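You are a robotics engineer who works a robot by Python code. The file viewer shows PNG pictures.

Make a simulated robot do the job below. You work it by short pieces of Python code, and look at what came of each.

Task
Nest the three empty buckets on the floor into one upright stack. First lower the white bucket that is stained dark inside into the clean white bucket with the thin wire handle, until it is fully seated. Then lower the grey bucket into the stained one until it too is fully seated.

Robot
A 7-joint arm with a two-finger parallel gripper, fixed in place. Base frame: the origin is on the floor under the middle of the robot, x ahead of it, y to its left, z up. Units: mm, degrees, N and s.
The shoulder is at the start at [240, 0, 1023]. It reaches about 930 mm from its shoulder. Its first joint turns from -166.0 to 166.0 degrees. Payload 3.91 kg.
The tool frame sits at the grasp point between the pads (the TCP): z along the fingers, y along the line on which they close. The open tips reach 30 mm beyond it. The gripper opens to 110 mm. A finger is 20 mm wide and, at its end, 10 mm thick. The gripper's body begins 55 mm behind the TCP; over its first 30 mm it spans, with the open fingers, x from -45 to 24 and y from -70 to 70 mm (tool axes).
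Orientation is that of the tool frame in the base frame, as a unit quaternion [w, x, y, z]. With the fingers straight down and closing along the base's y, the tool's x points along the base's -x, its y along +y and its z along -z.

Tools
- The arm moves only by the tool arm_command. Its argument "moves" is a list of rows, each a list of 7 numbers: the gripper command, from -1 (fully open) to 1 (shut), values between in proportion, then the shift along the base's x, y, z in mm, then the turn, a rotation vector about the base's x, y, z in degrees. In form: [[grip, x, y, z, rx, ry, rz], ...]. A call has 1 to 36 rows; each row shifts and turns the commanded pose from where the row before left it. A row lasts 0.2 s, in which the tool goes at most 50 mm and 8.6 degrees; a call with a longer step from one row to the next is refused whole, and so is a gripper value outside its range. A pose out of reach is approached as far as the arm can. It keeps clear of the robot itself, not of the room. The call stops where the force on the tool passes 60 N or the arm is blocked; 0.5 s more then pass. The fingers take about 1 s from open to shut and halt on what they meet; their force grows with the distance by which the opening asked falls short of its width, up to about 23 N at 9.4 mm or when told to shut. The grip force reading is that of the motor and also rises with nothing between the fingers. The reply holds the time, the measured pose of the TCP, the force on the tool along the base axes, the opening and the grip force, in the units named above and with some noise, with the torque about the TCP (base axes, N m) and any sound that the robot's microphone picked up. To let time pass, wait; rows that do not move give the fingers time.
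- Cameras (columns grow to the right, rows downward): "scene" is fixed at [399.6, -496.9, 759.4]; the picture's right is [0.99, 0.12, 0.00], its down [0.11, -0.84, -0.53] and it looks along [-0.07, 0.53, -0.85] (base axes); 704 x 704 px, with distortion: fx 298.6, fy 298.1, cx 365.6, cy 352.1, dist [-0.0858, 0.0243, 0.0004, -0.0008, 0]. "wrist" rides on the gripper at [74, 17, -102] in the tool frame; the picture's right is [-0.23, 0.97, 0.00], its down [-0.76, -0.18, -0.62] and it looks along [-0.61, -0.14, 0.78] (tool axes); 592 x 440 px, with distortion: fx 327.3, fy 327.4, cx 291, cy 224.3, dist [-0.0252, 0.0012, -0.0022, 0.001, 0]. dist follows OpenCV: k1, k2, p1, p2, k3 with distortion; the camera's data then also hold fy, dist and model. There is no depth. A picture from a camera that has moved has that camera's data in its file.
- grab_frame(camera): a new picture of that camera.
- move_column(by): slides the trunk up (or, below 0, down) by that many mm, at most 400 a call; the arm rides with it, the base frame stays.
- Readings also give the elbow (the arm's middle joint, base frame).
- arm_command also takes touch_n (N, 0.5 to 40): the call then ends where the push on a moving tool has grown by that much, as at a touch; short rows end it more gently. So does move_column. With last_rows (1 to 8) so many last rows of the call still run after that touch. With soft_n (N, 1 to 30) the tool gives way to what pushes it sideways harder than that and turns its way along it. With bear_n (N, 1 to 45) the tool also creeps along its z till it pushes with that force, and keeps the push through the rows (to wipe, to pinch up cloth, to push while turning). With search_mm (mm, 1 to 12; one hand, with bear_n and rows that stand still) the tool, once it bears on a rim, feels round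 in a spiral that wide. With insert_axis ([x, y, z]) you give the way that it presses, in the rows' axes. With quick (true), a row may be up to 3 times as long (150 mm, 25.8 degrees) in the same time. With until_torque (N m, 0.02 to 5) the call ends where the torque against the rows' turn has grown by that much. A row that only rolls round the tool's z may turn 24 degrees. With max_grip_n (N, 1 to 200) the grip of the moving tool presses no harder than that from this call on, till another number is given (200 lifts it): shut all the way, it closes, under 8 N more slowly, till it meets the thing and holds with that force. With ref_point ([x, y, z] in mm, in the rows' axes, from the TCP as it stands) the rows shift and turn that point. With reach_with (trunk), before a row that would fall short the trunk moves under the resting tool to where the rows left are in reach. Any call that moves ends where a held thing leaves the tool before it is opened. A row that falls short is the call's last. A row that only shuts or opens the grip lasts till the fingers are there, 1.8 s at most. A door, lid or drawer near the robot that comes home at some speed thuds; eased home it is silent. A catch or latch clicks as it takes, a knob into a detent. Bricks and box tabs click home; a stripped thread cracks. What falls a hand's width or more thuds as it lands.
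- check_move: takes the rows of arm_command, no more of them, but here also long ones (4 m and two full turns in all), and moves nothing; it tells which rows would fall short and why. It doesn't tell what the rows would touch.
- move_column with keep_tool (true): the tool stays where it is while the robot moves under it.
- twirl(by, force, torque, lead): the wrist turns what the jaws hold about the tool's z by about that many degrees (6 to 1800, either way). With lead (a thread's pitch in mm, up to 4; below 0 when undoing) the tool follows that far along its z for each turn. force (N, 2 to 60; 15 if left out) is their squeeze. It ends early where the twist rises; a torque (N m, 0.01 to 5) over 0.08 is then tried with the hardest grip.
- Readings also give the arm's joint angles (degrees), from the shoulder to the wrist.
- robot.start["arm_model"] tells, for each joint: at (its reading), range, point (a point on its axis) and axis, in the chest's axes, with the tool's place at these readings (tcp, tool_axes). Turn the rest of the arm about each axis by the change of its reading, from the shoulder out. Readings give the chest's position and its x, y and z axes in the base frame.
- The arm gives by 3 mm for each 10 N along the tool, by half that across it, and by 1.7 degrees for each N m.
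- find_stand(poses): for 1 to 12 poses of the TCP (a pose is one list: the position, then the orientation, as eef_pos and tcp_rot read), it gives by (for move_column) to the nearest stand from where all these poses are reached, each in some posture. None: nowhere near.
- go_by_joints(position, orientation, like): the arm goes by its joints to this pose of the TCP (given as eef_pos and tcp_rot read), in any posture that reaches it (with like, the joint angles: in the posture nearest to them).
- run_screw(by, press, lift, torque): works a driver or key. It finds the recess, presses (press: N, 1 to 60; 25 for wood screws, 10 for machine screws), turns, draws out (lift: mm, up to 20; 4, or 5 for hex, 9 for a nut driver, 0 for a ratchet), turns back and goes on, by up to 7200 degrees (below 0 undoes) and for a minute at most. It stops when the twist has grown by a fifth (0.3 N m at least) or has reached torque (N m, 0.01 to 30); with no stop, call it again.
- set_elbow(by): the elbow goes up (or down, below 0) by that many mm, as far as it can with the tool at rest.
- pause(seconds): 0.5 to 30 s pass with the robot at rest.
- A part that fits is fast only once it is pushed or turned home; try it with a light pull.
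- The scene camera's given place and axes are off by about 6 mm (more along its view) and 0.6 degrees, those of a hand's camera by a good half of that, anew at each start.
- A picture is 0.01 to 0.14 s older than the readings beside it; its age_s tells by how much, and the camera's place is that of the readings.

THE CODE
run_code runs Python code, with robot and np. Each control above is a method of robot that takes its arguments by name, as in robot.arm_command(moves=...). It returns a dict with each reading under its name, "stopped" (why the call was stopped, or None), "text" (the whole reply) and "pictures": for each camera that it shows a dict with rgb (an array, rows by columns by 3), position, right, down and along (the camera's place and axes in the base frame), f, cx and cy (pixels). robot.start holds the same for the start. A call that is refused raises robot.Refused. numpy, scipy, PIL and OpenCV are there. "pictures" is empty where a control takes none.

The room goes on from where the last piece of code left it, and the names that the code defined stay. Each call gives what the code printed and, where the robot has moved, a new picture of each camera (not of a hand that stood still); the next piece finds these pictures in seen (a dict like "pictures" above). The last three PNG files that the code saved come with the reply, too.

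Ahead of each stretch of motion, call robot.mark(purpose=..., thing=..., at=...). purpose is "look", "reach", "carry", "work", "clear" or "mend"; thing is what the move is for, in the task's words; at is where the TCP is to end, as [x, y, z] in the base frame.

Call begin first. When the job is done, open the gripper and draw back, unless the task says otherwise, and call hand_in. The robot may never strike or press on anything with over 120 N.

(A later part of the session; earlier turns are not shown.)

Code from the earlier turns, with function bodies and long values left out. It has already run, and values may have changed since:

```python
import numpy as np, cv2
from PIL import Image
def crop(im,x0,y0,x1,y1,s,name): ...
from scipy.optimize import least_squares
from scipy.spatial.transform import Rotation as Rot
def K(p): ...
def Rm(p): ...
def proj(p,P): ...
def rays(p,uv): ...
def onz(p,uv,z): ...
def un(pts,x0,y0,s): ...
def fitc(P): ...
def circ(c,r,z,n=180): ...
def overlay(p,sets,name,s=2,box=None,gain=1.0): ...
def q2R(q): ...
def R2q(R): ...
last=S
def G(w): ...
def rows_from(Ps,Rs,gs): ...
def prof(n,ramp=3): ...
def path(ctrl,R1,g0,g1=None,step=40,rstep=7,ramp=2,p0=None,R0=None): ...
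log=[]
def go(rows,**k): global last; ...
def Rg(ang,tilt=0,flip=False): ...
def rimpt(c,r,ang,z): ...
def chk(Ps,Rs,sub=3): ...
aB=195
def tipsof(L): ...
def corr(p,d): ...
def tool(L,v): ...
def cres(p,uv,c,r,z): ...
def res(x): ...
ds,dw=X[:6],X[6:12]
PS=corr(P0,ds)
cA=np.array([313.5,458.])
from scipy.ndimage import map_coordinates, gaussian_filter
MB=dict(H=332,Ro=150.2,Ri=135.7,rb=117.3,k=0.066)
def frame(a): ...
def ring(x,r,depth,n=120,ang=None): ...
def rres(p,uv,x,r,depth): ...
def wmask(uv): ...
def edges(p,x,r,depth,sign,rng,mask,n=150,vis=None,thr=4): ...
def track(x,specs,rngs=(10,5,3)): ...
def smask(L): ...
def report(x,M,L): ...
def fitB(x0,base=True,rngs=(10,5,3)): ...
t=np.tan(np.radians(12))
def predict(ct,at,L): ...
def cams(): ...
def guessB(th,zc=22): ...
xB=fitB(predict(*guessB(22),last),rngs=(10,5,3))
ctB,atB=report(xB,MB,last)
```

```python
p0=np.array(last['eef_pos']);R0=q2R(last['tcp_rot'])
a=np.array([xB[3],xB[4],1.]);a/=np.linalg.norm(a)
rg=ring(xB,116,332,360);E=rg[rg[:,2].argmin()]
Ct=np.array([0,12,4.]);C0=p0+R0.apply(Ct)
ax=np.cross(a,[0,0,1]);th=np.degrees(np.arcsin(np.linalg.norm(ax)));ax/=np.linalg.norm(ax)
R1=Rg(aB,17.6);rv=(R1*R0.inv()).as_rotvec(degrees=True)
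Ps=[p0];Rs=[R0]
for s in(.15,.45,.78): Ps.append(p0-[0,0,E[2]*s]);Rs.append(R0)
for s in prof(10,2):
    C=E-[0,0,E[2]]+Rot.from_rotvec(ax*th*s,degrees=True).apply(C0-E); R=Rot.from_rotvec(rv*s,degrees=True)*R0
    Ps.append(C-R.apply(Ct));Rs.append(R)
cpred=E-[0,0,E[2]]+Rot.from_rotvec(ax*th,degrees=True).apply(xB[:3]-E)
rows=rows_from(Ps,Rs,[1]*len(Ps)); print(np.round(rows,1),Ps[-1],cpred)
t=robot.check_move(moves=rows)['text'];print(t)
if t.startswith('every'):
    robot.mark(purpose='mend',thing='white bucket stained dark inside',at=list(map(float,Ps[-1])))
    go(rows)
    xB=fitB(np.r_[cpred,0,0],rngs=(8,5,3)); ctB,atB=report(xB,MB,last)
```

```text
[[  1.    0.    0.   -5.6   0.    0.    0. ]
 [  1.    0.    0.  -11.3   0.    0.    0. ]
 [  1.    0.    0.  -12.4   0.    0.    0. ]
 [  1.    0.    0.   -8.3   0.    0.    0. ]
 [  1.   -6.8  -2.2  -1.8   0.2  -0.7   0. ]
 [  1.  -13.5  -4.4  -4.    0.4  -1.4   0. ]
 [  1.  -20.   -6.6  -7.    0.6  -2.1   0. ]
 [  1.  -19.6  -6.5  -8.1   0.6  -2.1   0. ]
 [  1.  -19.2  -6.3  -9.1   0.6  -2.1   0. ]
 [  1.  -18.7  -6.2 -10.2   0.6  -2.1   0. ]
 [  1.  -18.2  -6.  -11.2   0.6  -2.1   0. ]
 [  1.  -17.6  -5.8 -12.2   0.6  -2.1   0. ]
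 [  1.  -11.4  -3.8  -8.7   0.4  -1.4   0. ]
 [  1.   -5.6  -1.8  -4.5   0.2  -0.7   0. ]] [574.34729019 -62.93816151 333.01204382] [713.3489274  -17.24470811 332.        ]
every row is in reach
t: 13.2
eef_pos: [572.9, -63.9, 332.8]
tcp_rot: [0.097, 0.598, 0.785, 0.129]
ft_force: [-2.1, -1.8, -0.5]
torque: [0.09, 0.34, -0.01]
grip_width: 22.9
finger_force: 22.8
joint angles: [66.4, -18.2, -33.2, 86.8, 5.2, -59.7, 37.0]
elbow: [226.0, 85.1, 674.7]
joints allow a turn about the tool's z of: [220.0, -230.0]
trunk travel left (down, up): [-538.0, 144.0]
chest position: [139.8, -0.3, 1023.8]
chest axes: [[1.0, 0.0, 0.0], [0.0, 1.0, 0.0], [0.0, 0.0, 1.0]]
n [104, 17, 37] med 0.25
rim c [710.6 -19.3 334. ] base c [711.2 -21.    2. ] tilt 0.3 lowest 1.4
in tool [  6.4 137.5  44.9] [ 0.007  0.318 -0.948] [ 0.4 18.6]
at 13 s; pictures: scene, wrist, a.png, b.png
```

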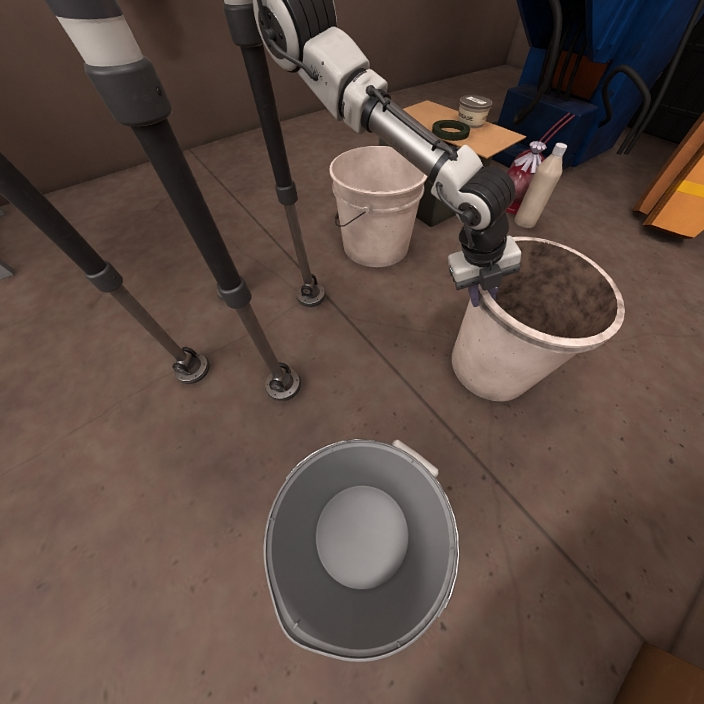

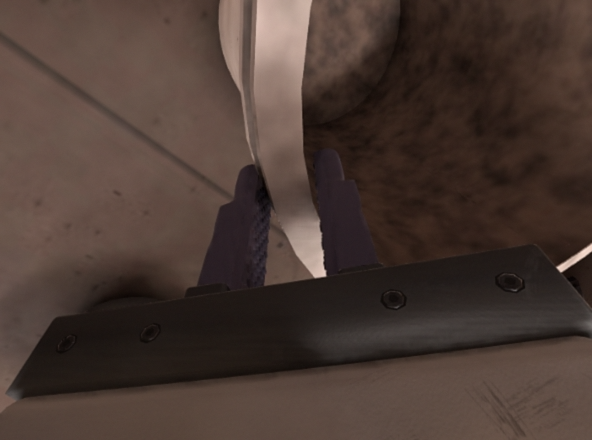

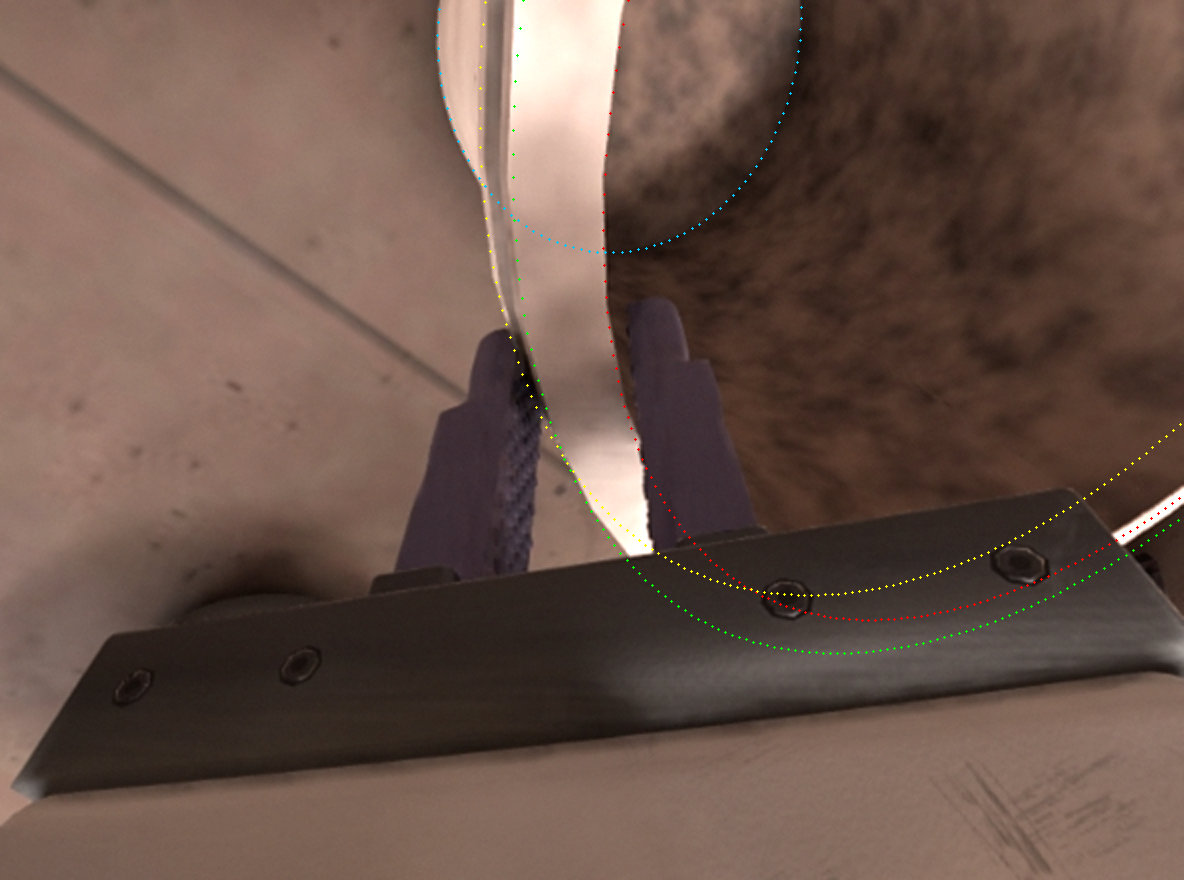

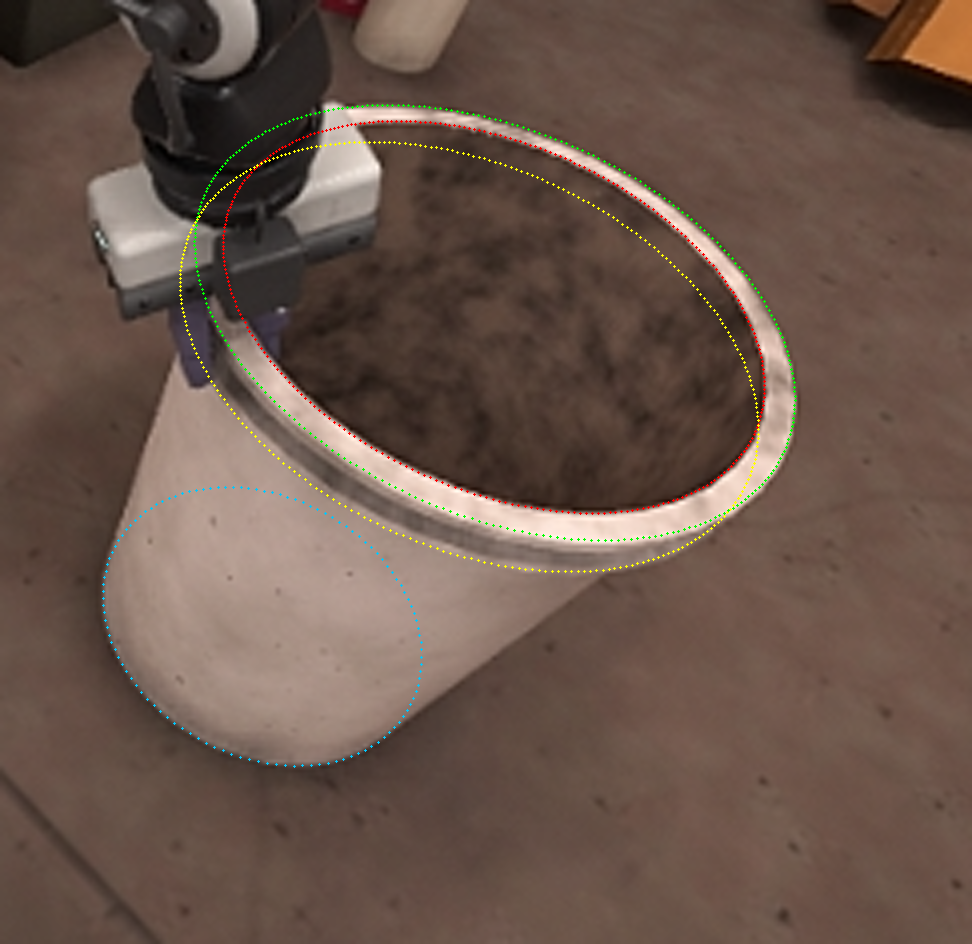

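```python
tgt=tool(last,[5,0,47]); R0=q2R(last['tcp_rot'])
robot.mark(purpose='mend',thing='white bucket stained dark inside',at=list(map(float,tgt)))
Z=[0]*6
go([[G(38)]+Z]+path([tgt],R0,G(38),step=14,ramp=1)+[[1]+Z,[1]+Z])
if last['stopped'] is None and 14<last['grip_width']<32:
    robot.mark(purpose='carry',thing='white bucket stained dark inside',at=list(map(float,rimpt(cA,140,275,292))))
    go([[1,0,0,dz,0,0,0] for dz in(3,7,12,16,18,16,12,6)]+[[1]+Z]*2)
    xB=fitB(predict(ctB-[5,0,47],atB,last),rngs=(12,8,5,3)); ctB2,atB2=report(xB,MB,last)
```

```text
t: 16.1
eef_pos: [586.2, -55.2, 286.6]
tcp_rot: [0.09, 0.6, 0.785, 0.121]
ft_force: [-1.5, -0.6, -0.1]
mean force: [-2.29, -0.97, -0.09]
torque: [-0.1, 0.38, -0.11]
grip_width: 22.8
finger_force: 23.0
joint angles: [68.3, -12.2, -40.2, 74.2, 5.6, -52.6, 42.3]
elbow: [244.5, 53.9, 666.8]
joints allow a turn about the tool's z of: [220.0, -220.0]
trunk travel left (down, up): [-538.0, 144.0]
chest position: [140.0, -0.3, 1023.5]
chest axes: [[1.0, 0.0, -0.0002], [0.0, 1.0, 0.0], [0.0002, 0.0, 1.0]]
t: 18.8
eef_pos: [586.6, -55.4, 378.3]
tcp_rot: [0.09, 0.6, 0.786, 0.12]
ft_force: [1.5, -0.3, -7.2]
mean force: [0.45, 0.25, -1.4]
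torque: [-0.15, 0.29, 0.01]
grip_width: 19.3
finger_force: 22.9
joint angles: [65.8, -19.2, -36.1, 95.0, 1.8, -67.6, 41.8]
elbow: [221.8, 90.2, 672.8]
joints allow a turn about the tool's z of: [200.0, -230.0]
trunk travel left (down, up): [-538.0, 144.0]
chest position: [140.1, -0.3, 1023.4]
chest axes: [[1.0, 0.0, -0.0004], [0.0, 1.0, 0.0], [0.0004, 0.0, 1.0]]
n [44, 6, 34] med 0.61
rim c [741.4  27.4 347.7] base c [680.5 -33.4  27. ] tilt 15.0 lowest -3.4
in tool [ 38.9 154.3  80.1] [ 0.131  0.501 -0.855] [ 7.5 30.1]
at 19 s; pictures: scene, wrist, a.png, b.png
```

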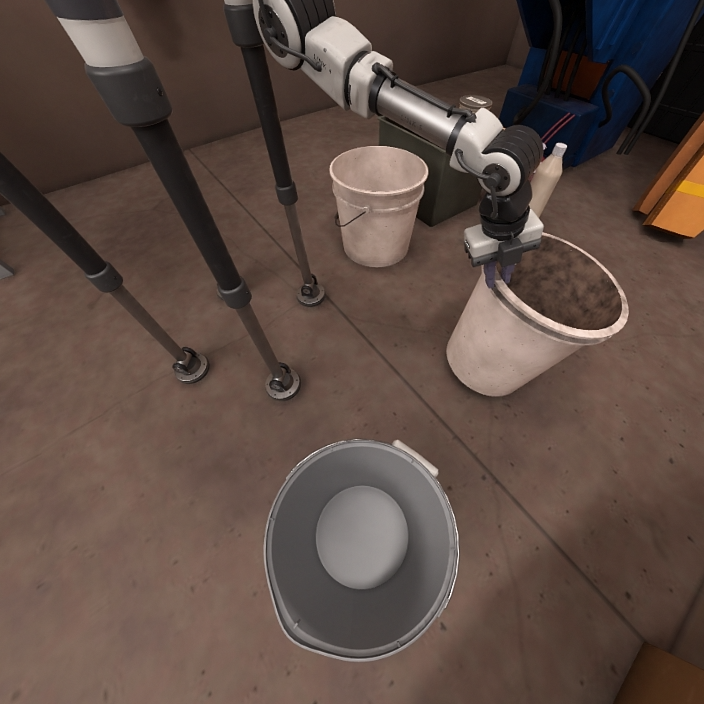

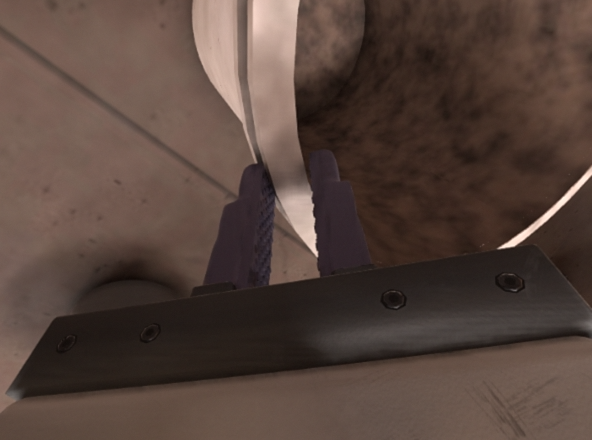

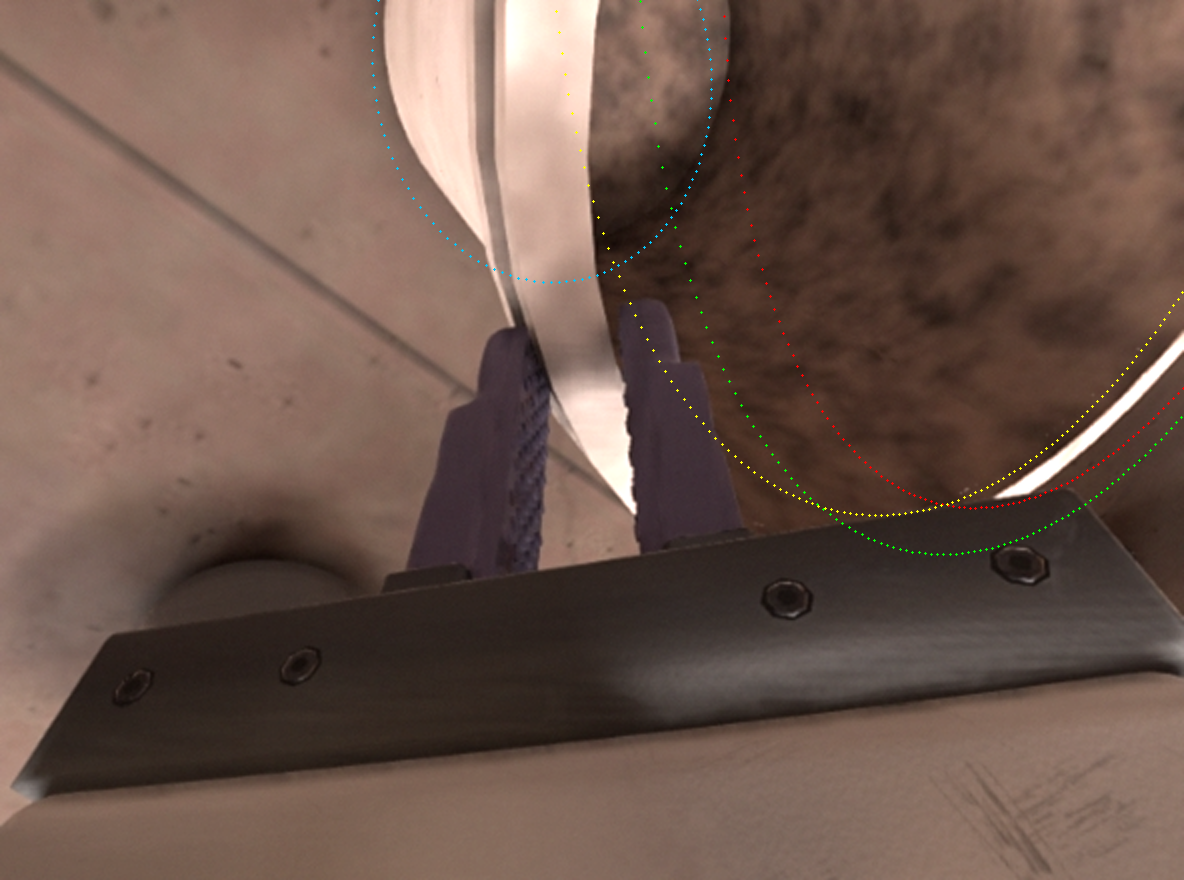

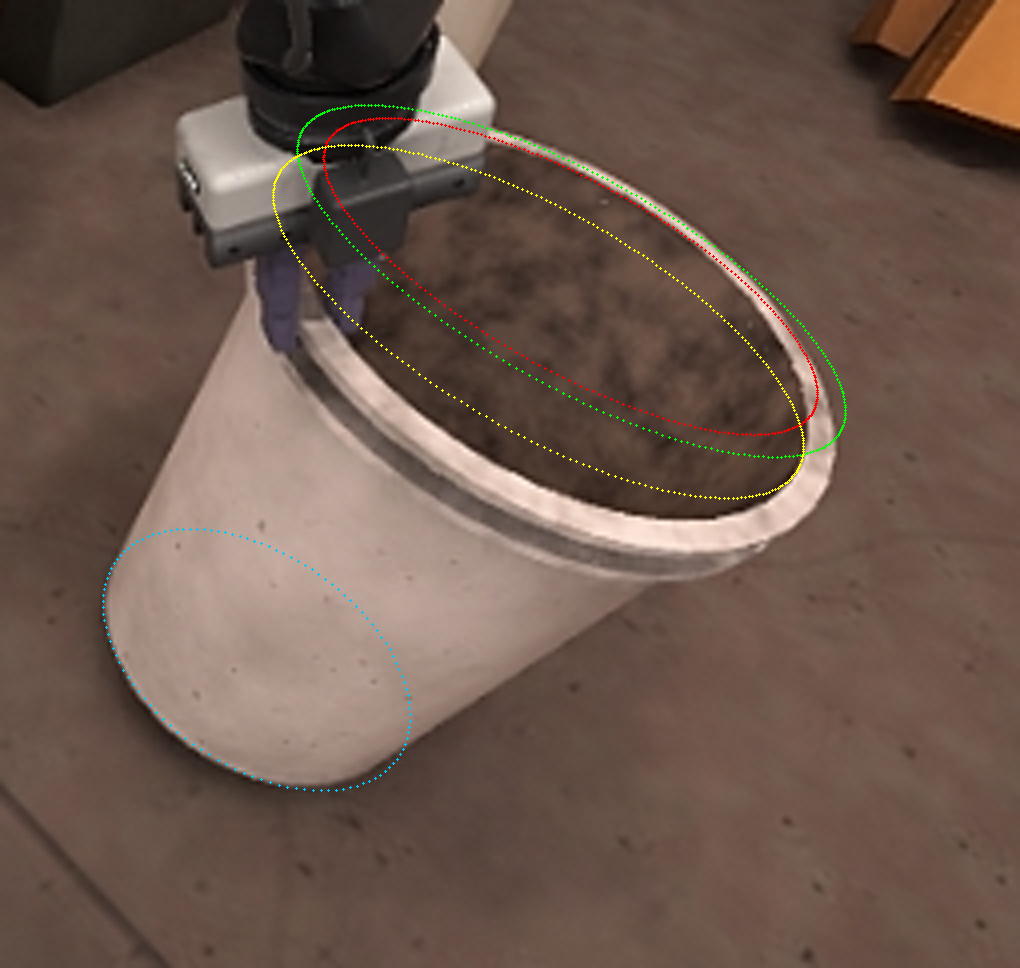

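```python
c,a=guessB(25,35); c[0]=0; c[1]-=2
xB=fitB(predict(c,a,last),rngs=(8,5,3)); ctB2,atB2=report(xB,MB,last)
print({k:v for k,v in last.items() if k not in('pictures','text')})
print(list(log[-2]['pictures']),list(log[-1]['pictures']))
ims=[l['pictures']['wrist']['rgb'] for l in log[-2:] if 'wrist' in l['pictures']]
if ims:
    sc2=[cv2.resize(l['pictures']['scene']['rgb'][200:410,430:640],(592,592),interpolation=cv2.INTER_CUBIC) for l in log[-2:]]
    Image.fromarray(np.clip(np.vstack([np.hstack(ims),np.hstack(sc2)])*1.3,0,255).astype(np.uint8)).save('c.png')
```

```text
n [102, 55, 38] med 0.02
rim c [728.4  -5.4 343.8] base c [689.1 -14.   14.3] tilt 7.0 lowest 0.1
in tool [ 10.8 133.   77.4] [-0.004  0.41  -0.912] [-0.2 24.2]
{'stopped': None, 't': 18.8, 'eef_pos': [586.6, -55.4, 378.3], 'tcp_rot': [0.09, 0.6, 0.786, 0.12], 'ft_force': [1.5, -0.3, -7.2], 'mean force': [0.45, 0.25, -1.4], 'torque': [-0.15, 0.29, 0.01], 'grip_width': 19.3, 'finger_force': 22.9, 'joint angles': [65.8, -19.2, -36.1, 95.0, 1.8, -67.6, 41.8], 'elbow': [221.8, 90.2, 672.8], "joints allow a turn about the tool's z of": [200.0, -230.0], 'trunk travel left (down, up)': [-538.0, 144.0], 'chest position': [140.1, -0.3, 1023.4], 'chest axes': [[1.0, 0.0, -0.0004], [0.0, 1.0, 0.0], [0.0004, 0.0, 1.0]]}
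[] []
at 19 s; pictures: a.png, b.png
```

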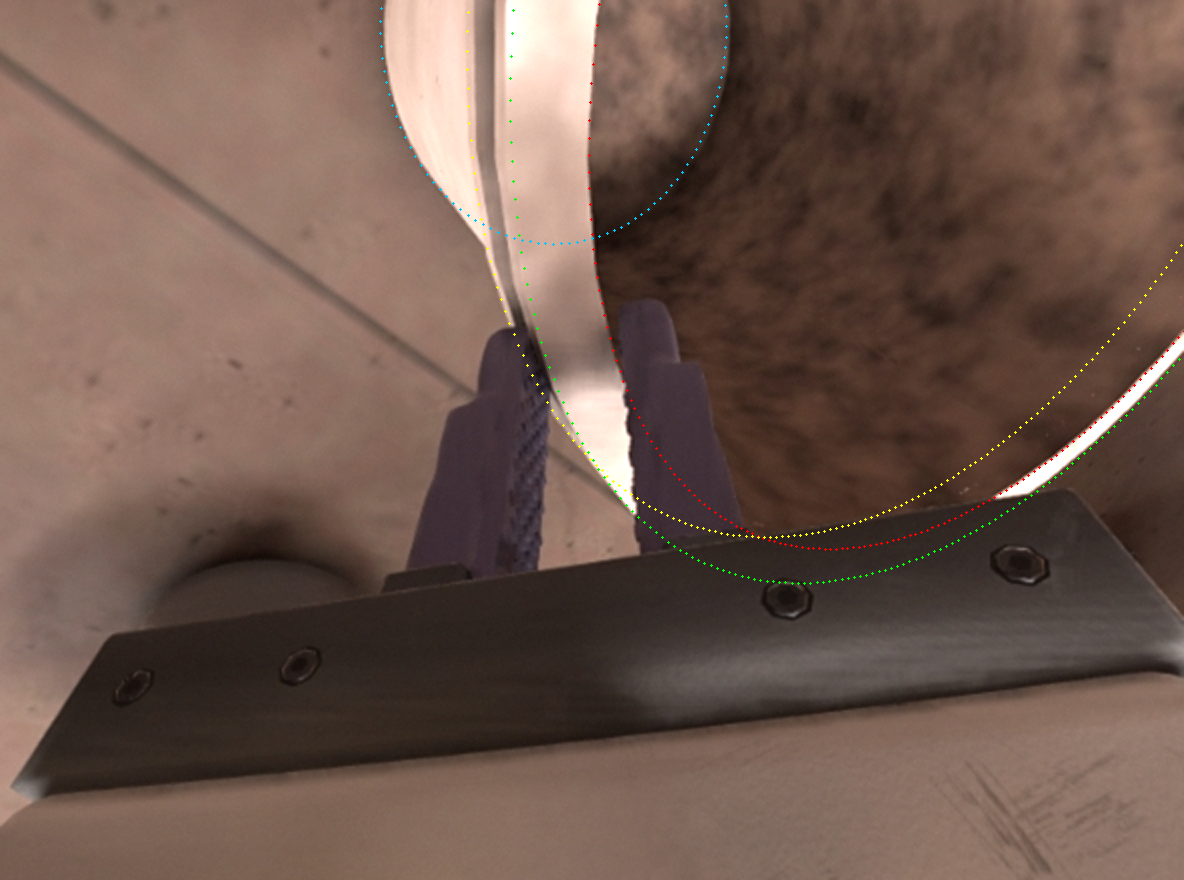

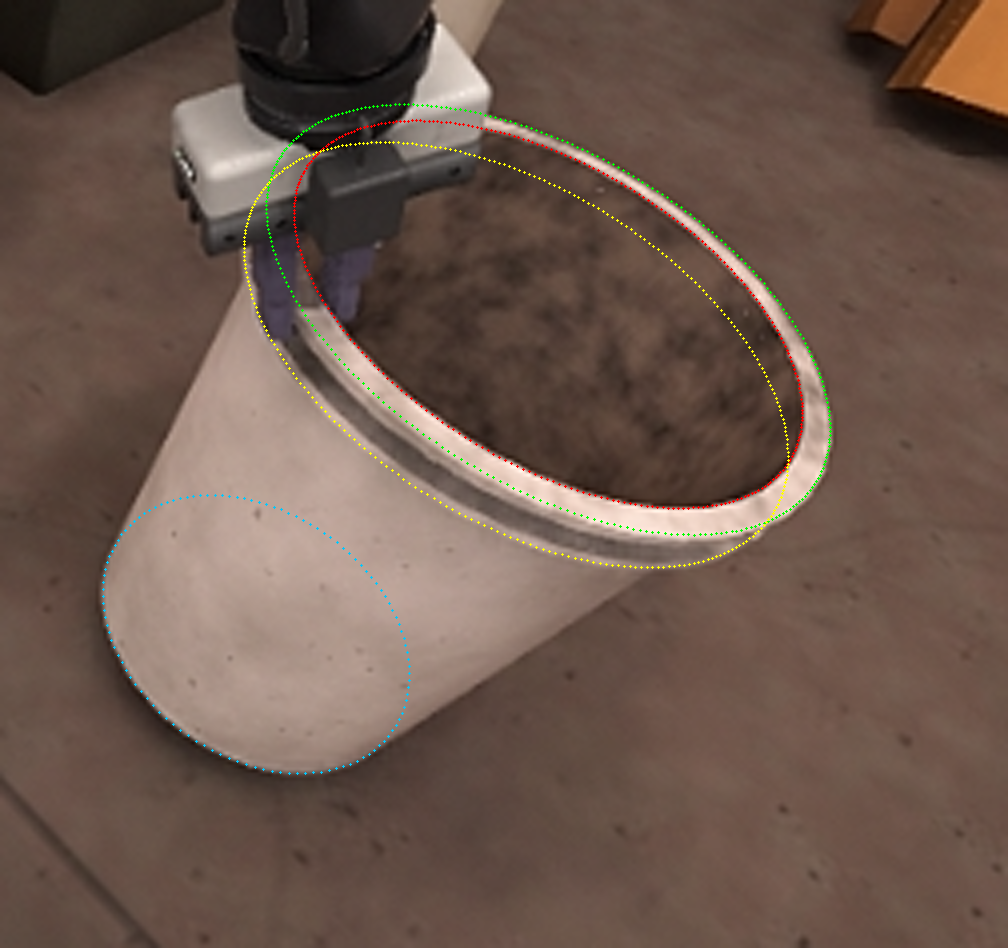

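```python
p0=np.array(last['eef_pos']);R0=q2R(last['tcp_rot'])
a=np.array([xB[3],xB[4],1.]);a/=np.linalg.norm(a)
rg=ring(xB,116,332,360);E=rg[rg[:,2].argmin()]
Ct=np.array([0,0,25.]);C0=p0+R0.apply(Ct)
ax=np.cross(a,[0,0,1]);th=np.degrees(np.arcsin(np.linalg.norm(ax)));ax/=np.linalg.norm(ax)
Ps=[E+Rot.from_rotvec(ax*th*s,degrees=True).apply(C0-E)-R0.apply(Ct) for s in prof(5,1)]
cpred=E+Rot.from_rotvec(ax*th,degrees=True).apply(xB[:3]-E); print(cpred,Ps[-1])
robot.mark(purpose='mend',thing='white bucket stained dark inside',at=list(map(float,rimpt(cpred,132,197,284))))
go(rows_from(Ps,[R0]*len(Ps),[1]*len(Ps))+[[G(42)]+Z])
xB=fitB(np.r_[cpred,0,0],rngs=(8,5,3)); ctB,atB=report(xB,MB,last)
```

```text
[688.25206167 -14.16446541 332.20910608] [546.25071464 -64.2623521  349.43878361]
t: 21.1
eef_pos: [546.6, -62.6, 349.3]
tcp_rot: [0.093, 0.6, 0.785, 0.123]
ft_force: [0.4, 0.8, -0.4]
torque: [0.01, 0.01, -0.01]
grip_width: 42.0
finger_force: 0.0
joint angles: [66.5, -23.2, -29.4, 93.6, 3.8, -63.1, 33.1]
elbow: [209.2, 110.5, 678.9]
joints allow a turn about the tool's z of: [220.0, -110.0]
trunk travel left (down, up): [-538.0, 144.0]
chest position: [138.7, 1.3, 1023.4]
chest axes: [[1.0, 0.0, 0.0], [0.0, 1.0, 0.0], [0.0, 0.0, 1.0]]
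n [106, 23, 36] med 0.25
rim c [684.9 -15.8 333. ] base c [687.1 -15.7   1. ] tilt 0.4 lowest 0.2
in tool [  8.8 133.8  60. ] [ 0.003  0.298 -0.954] [ 0.2 17.4]
at 21 s; pictures: scene, wrist, a.png, b.png
```

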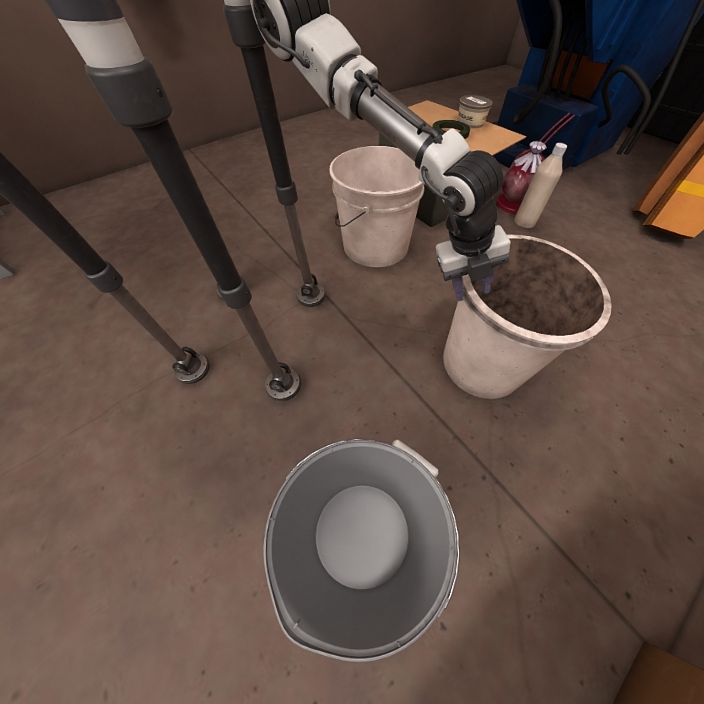

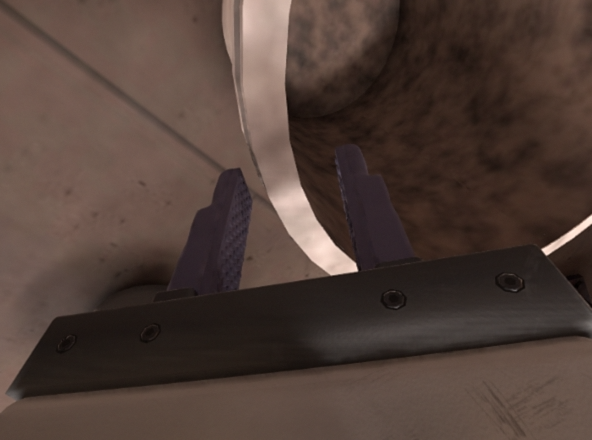

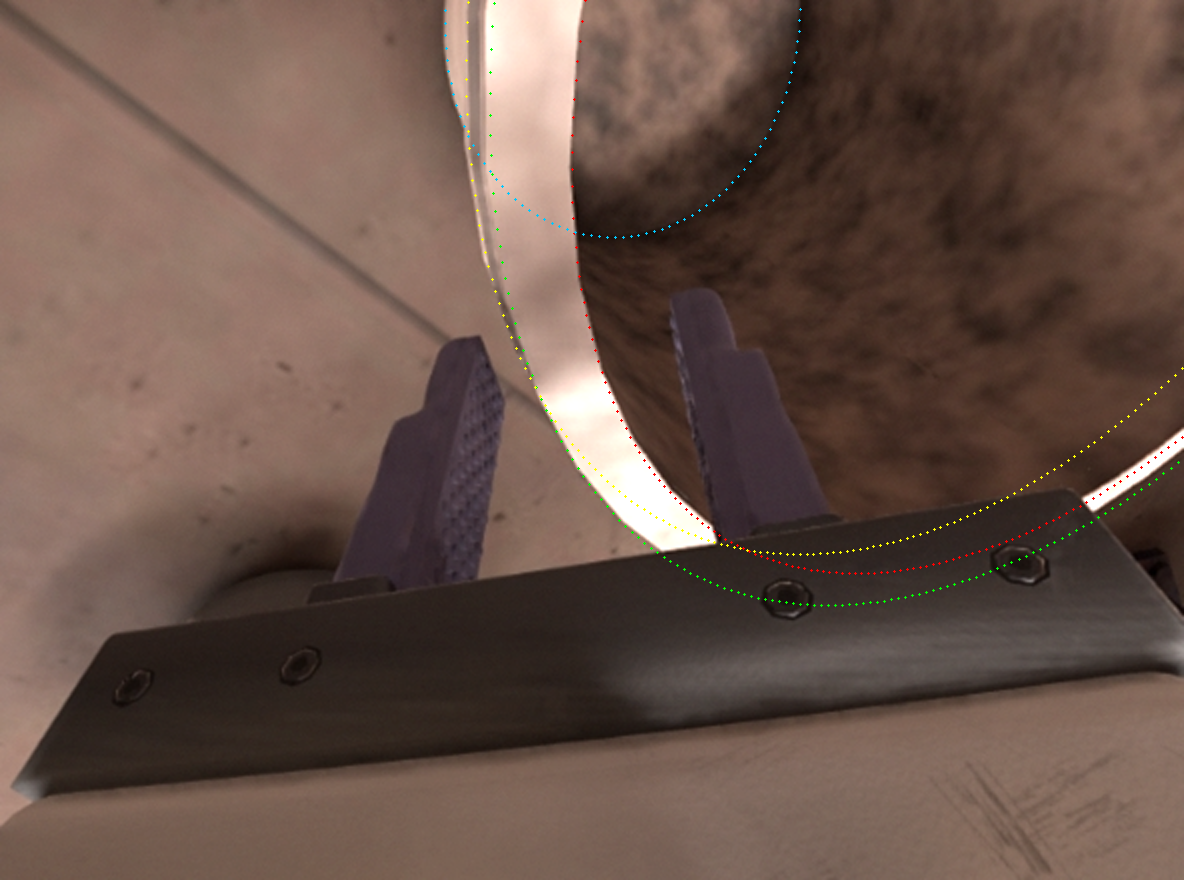

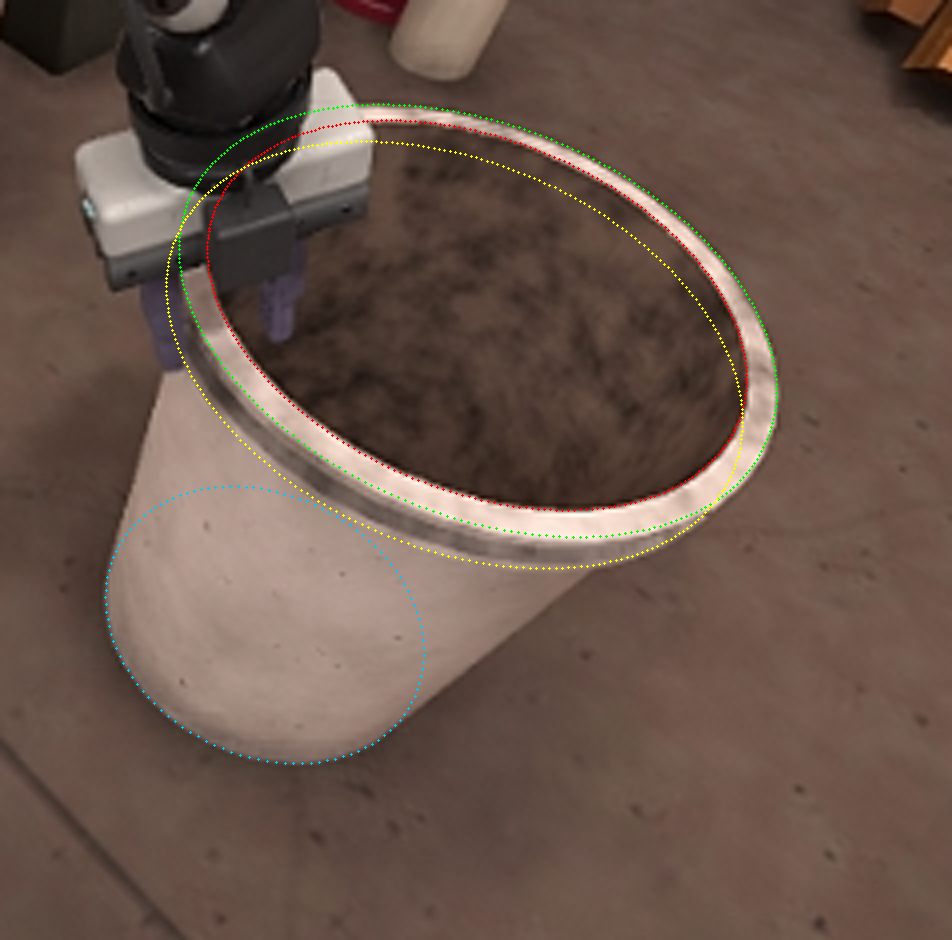

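```python
tgt=tool(last,[8.8,-7,68]); R0=q2R(last['tcp_rot'])
robot.mark(purpose='mend',thing='white bucket stained dark inside',at=list(map(float,tgt)))
go(path([tool(last,[6,-7,25]),tgt],R0,G(42),step=18,ramp=1)+[[1]+Z,[1]+Z,[1]+Z])
xB=fitB(xB,rngs=(8,5,3)); ctB,atB=report(xB,MB,last); Image.open('a.png').save('c.png')
if last['stopped'] is None and 14<last['grip_width']<32:
    robot.mark(purpose='carry',thing='white bucket stained dark inside',at=list(map(float,rimpt(cA,140,275,292))))
    go([[1,0,0,dz,0,0,0] for dz in(2,4,6,7,6,4,2)]+[[1]+Z]*2)
    xB=fitB(predict(ctB,atB,last),rngs=(12,8,5,3)); ctB2,atB2=report(xB,MB,last)
```

```text
t: 23.6
eef_pos: [558.5, -51.8, 282.4]
tcp_rot: [0.09, 0.6, 0.786, 0.118]
ft_force: [2.0, 0.8, 1.0]
mean force: [1.96, 0.46, 0.36]
torque: [-0.09, 0.44, -0.04]
grip_width: 23.1
finger_force: 23.1
joint angles: [66.6, -16.5, -34.2, 77.1, 4.8, -52.3, 37.7]
elbow: [224.6, 75.2, 668.2]
joints allow a turn about the tool's z of: [220.0, -230.0]
trunk travel left (down, up): [-538.0, 144.0]
chest position: [138.7, 1.3, 1023.4]
chest axes: [[1.0, 0.0, 0.0], [0.0, 1.0, 0.0], [0.0, 0.0, 1.0]]
n [102, 0, 36] med 0.01
rim c [685.2 -15.8 332.7] base c [686.8 -15.    0.8] tilt 0.3 lowest 0.1
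in tool [  1.3 140.7  -9.5] [-0.001  0.288 -0.957] [-0.  16.8]
t: 26.6
eef_pos: [557.9, -51.2, 315.7]
tcp_rot: [0.093, 0.6, 0.785, 0.123]
ft_force: [0.7, 1.0, -8.0]
mean force: [-0.08, -0.07, -8.24]
torque: [-0.33, 1.03, 0.01]
grip_width: 23.6
finger_force: 22.6
joint angles: [67.5, -20.4, -32.8, 85.4, 3.8, -57.2, 35.7]
elbow: [218.8, 95.0, 677.2]
joints allow a turn about the tool's z of: [230.0, -230.0]
trunk travel left (down, up): [-538.0, 144.0]
chest position: [139.1, 1.3, 1023.6]
chest axes: [[1.0, 0.0, -0.0006], [0.0, 1.0, 0.0], [0.0006, 0.0, 1.0]]
n [100, 10, 36] med 0.17
rim c [681.7 -12.  363.8] base c [680.7 -13.4  31.8] tilt 0.3 lowest 31.2
in tool [  5.4 138.2  -6.3] [ 0.005  0.308 -0.951] [ 0.3 18. ]
at 27 s; pictures: scene, wrist, c.png, a.png, b.png
```

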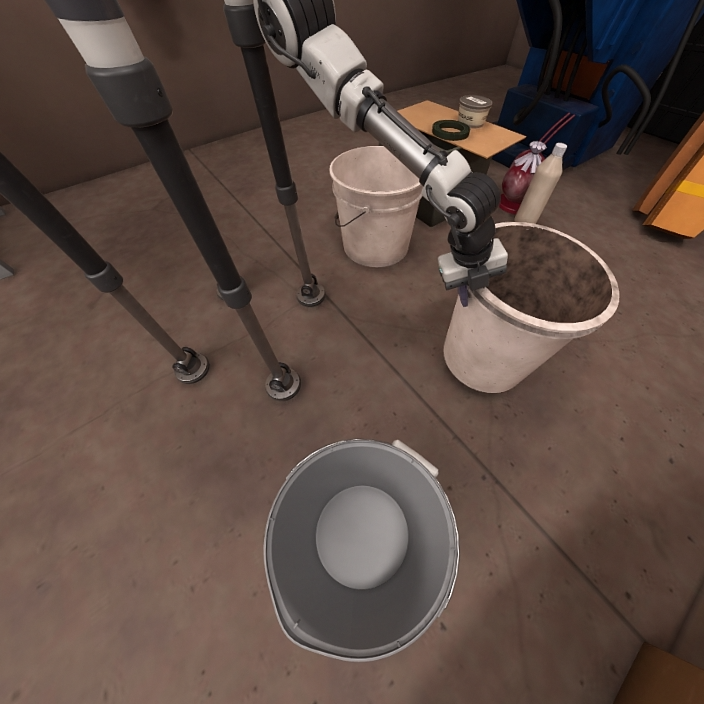

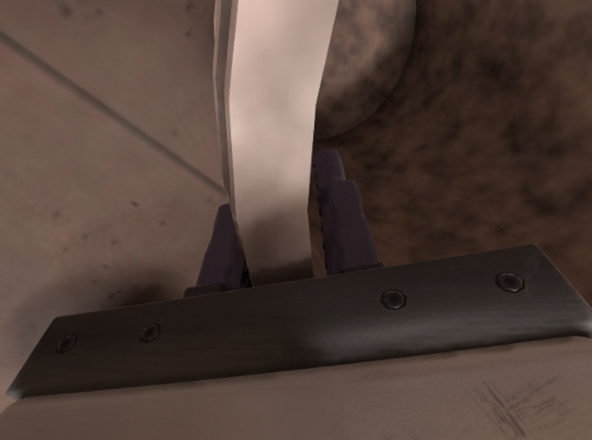

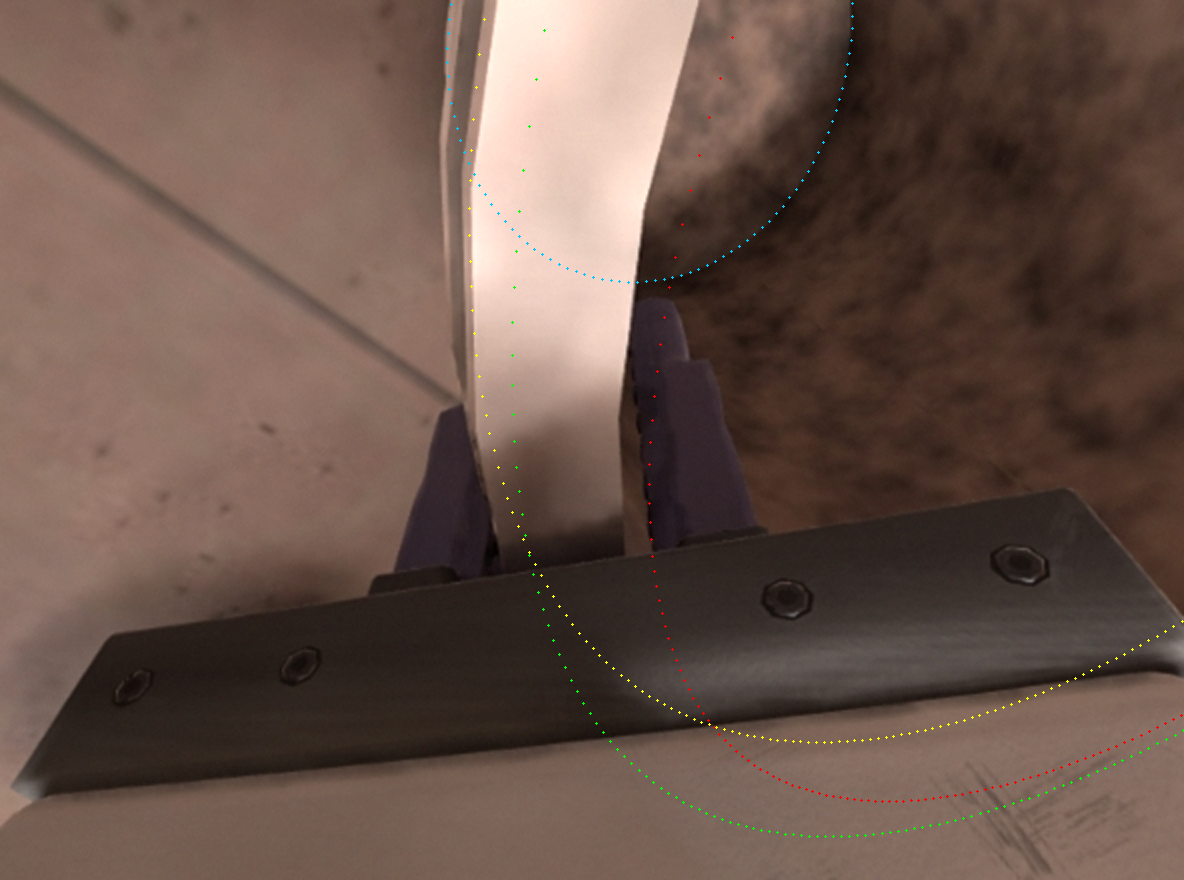

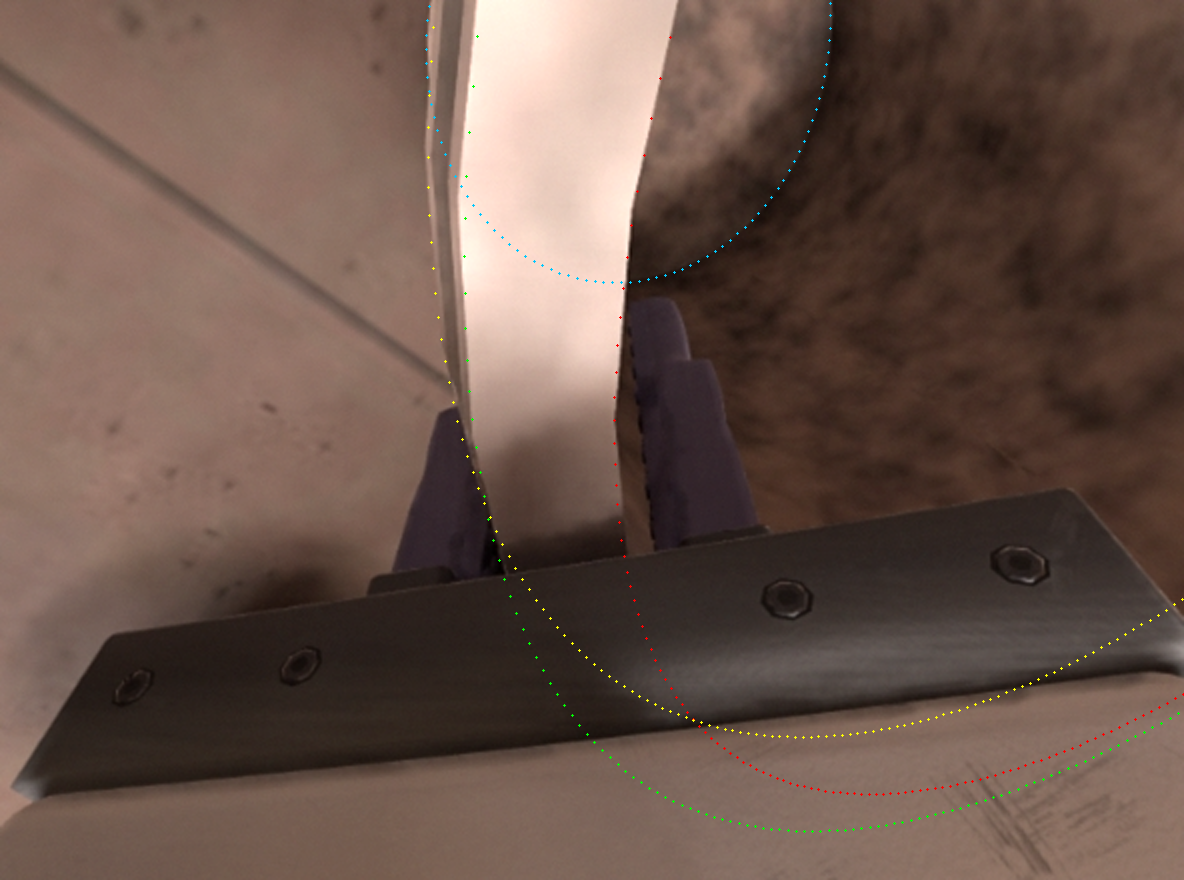

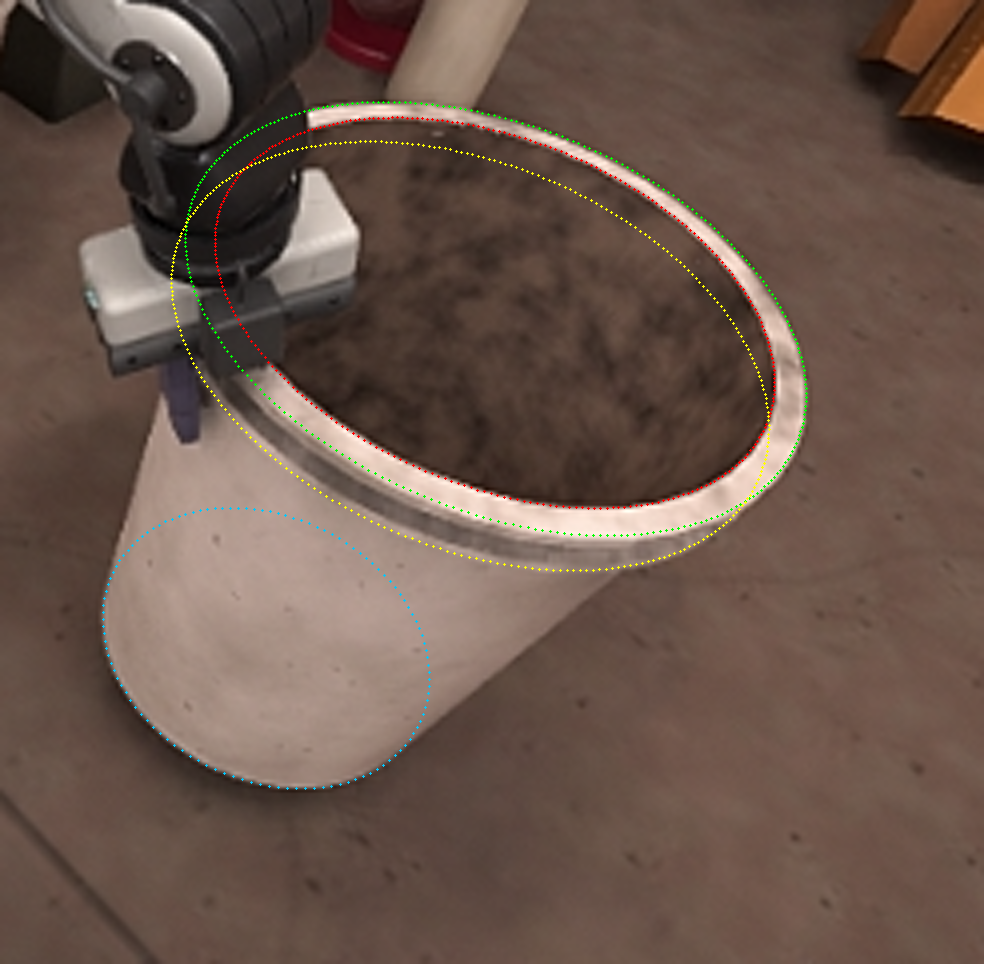

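```python
def rimedges(im):
    g=im.astype(float).mean(2); o=[]
    for v in(10,60,110,160):
        d=np.gradient(gaussian_filter(g[v-3:v+4].mean(0),1)); i=290+d[290:380].argmin(); w=-d[i-2:i+3]; o.append(round(float(i+(w*np.arange(-2,3)).sum()/w.sum()),2))
    return o
def wr(): return robot.grab_frame(camera='wrist')['pictures']['wrist']['rgb']
print(rimedges(wr()))
last=robot.pause(seconds=1.5); print(last['text']); print(rimedges(wr()))
print('board',onz(PS,[(497,157),(385,115),(527,137)],290).round())
def objpath(ctrl,R1,ct,g=1,step=36,rstep=5,ramp=3,rot=(0,1),L=None):
    from math import comb
    L=L or last; R0=q2R(L['tcp_rot']); c0=tool(L,ct)
    C=np.array([c0]+[np.array(c,float) for c in ctrl]); k=len(C)-1
    u=np.linspace(0,1,400); B=sum(comb(k,i)*(u**i*(1-u)**(k-i))[:,None]*C[i] for i in range(k+1))
    Ln=np.r_[0,np.cumsum(np.linalg.norm(np.diff(B,axis=0),axis=1))]; rv=(R1*R0.inv()).as_rotvec(degrees=True)
    for n in range(2,200):
        s=prof(n,ramp); Cs=np.c_[[np.interp(s*Ln[-1],Ln,B[:,j]) for j in range(3)]].T
        sr=np.clip((s-rot[0])/(rot[1]-rot[0]),0,1); sr=.5*sr+.5*sr*sr*(3-2*sr)
        Rs=[Rot.from_rotvec(rv*x,degrees=True)*R0 for x in sr]; Ps=np.array([c-R.apply(ct) for c,R in zip(Cs,Rs)])
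        rows=np.array(rows_from(Ps,Rs,[g]*(n+1)))
        if np.linalg.norm(rows[:,1:4],axis=1).max()<=step and np.linalg.norm(rows[:,4:],axis=1).max()<=rstep: return rows.tolist(),Cs,Ps,Rs
ctB=np.array([2,139,-7.]);atB=np.array([0,.308,-.951])
R1=Rot.from_euler('z',80,degrees=True)*q2R(last['tcp_rot'])
rows,Cs,Ps,Rs=objpath([[690,-5,680],[640,220,690],[cA[0],cA[1],672]],R1,ctB,step=30,ramp=4,rot=(.1,1))
print(len(rows)); print(np.c_[Cs[:,:2],Cs[:,2]-332,np.linalg.norm(Cs[:,:2]-cA,axis=1),Ps].round())
print(robot.check_move(moves=rows+[[1,0,0,-110,0,0,0]]*3)['text'])
```

```text
[336.17, 325.17, 314.93, 310.88]
t: 28.1
eef_pos: [557.8, -51.1, 315.5]
tcp_rot: [0.094, 0.6, 0.785, 0.124]
ft_force: [-0.1, 0.3, -8.1]
mean force: [0.01, -0.14, -8.31]
torque: [-0.35, 1.05, -0.02]
grip_width: 23.6
finger_force: 23.1
joint angles: [67.5, -20.4, -32.7, 85.4, 3.9, -57.1, 35.6]
elbow: [218.8, 95.0, 677.2]
trunk travel left (down, up): [-538.0, 144.0]
chest position: [139.2, 1.3, 1023.6]
chest axes: [[1.0, 0.0, -0.0006], [0.0, 1.0, 0.0], [0.0006, 0.0, 1.0]]
[335.78, 324.85, 314.67, 310.68]
board [[698. 619. 290.]
 [292. 908. 290.]
 [833. 811. 290.]]
31
[[683. -15.  33. 600. 558. -51. 316.]
 [683. -15.  39. 600. 558. -51. 321.]
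 [683. -14.  51. 600. 558. -50. 333.]
 [683. -13.  68. 599. 558. -49. 351.]
 [683. -10.  92. 597. 558. -46. 374.]
 [683.  -5. 121. 593. 558. -42. 404.]
 [682.   2. 150. 586. 558. -40. 432.]
 [680.  11. 178. 578. 558. -35. 460.]
 [676.  23. 205. 566. 557. -29. 487.]
 [671.  38. 230. 552. 555. -20. 512.]
 [664.  55. 252. 534. 551.  -9. 535.]
 [656.  75. 272. 513. 547.   4. 555.]
 [645.  97. 289. 490. 541.  19. 572.]
 [633. 120. 303. 465. 534.  35. 586.]
 [619. 144. 315. 438. 526.  52. 597.]
 [603. 167. 323. 410. 517.  70. 606.]
 [587. 191. 330. 382. 508.  88. 613.]
 [570. 214. 335. 353. 498. 106. 618.]
 [551. 237. 339. 324. 488. 124. 622.]
 [532. 260. 342. 295. 477. 142. 625.]
 [513. 282. 344. 266. 466. 161. 626.]
 [492. 304. 345. 236. 454. 179. 627.]
 [472. 325. 345. 207. 441. 198. 628.]
 [450. 345. 345. 177. 428. 217. 628.]
 [429. 365. 345. 148. 414. 236. 628.]
 [406. 385. 344. 118. 399. 255. 627.]
 [384. 404. 344.  89. 382. 274. 626.]
 [361. 422. 342.  59. 365. 292. 625.]
 [342. 437. 342.  35. 351. 307. 624.]
 [328. 447. 341.  18. 339. 318. 623.]
 [318. 455. 340.   6. 331. 325. 623.]
 [314. 458. 340.   0. 327. 329. 623.]]
every row is in reach
at 28 s; pictures: scene, wrist
```

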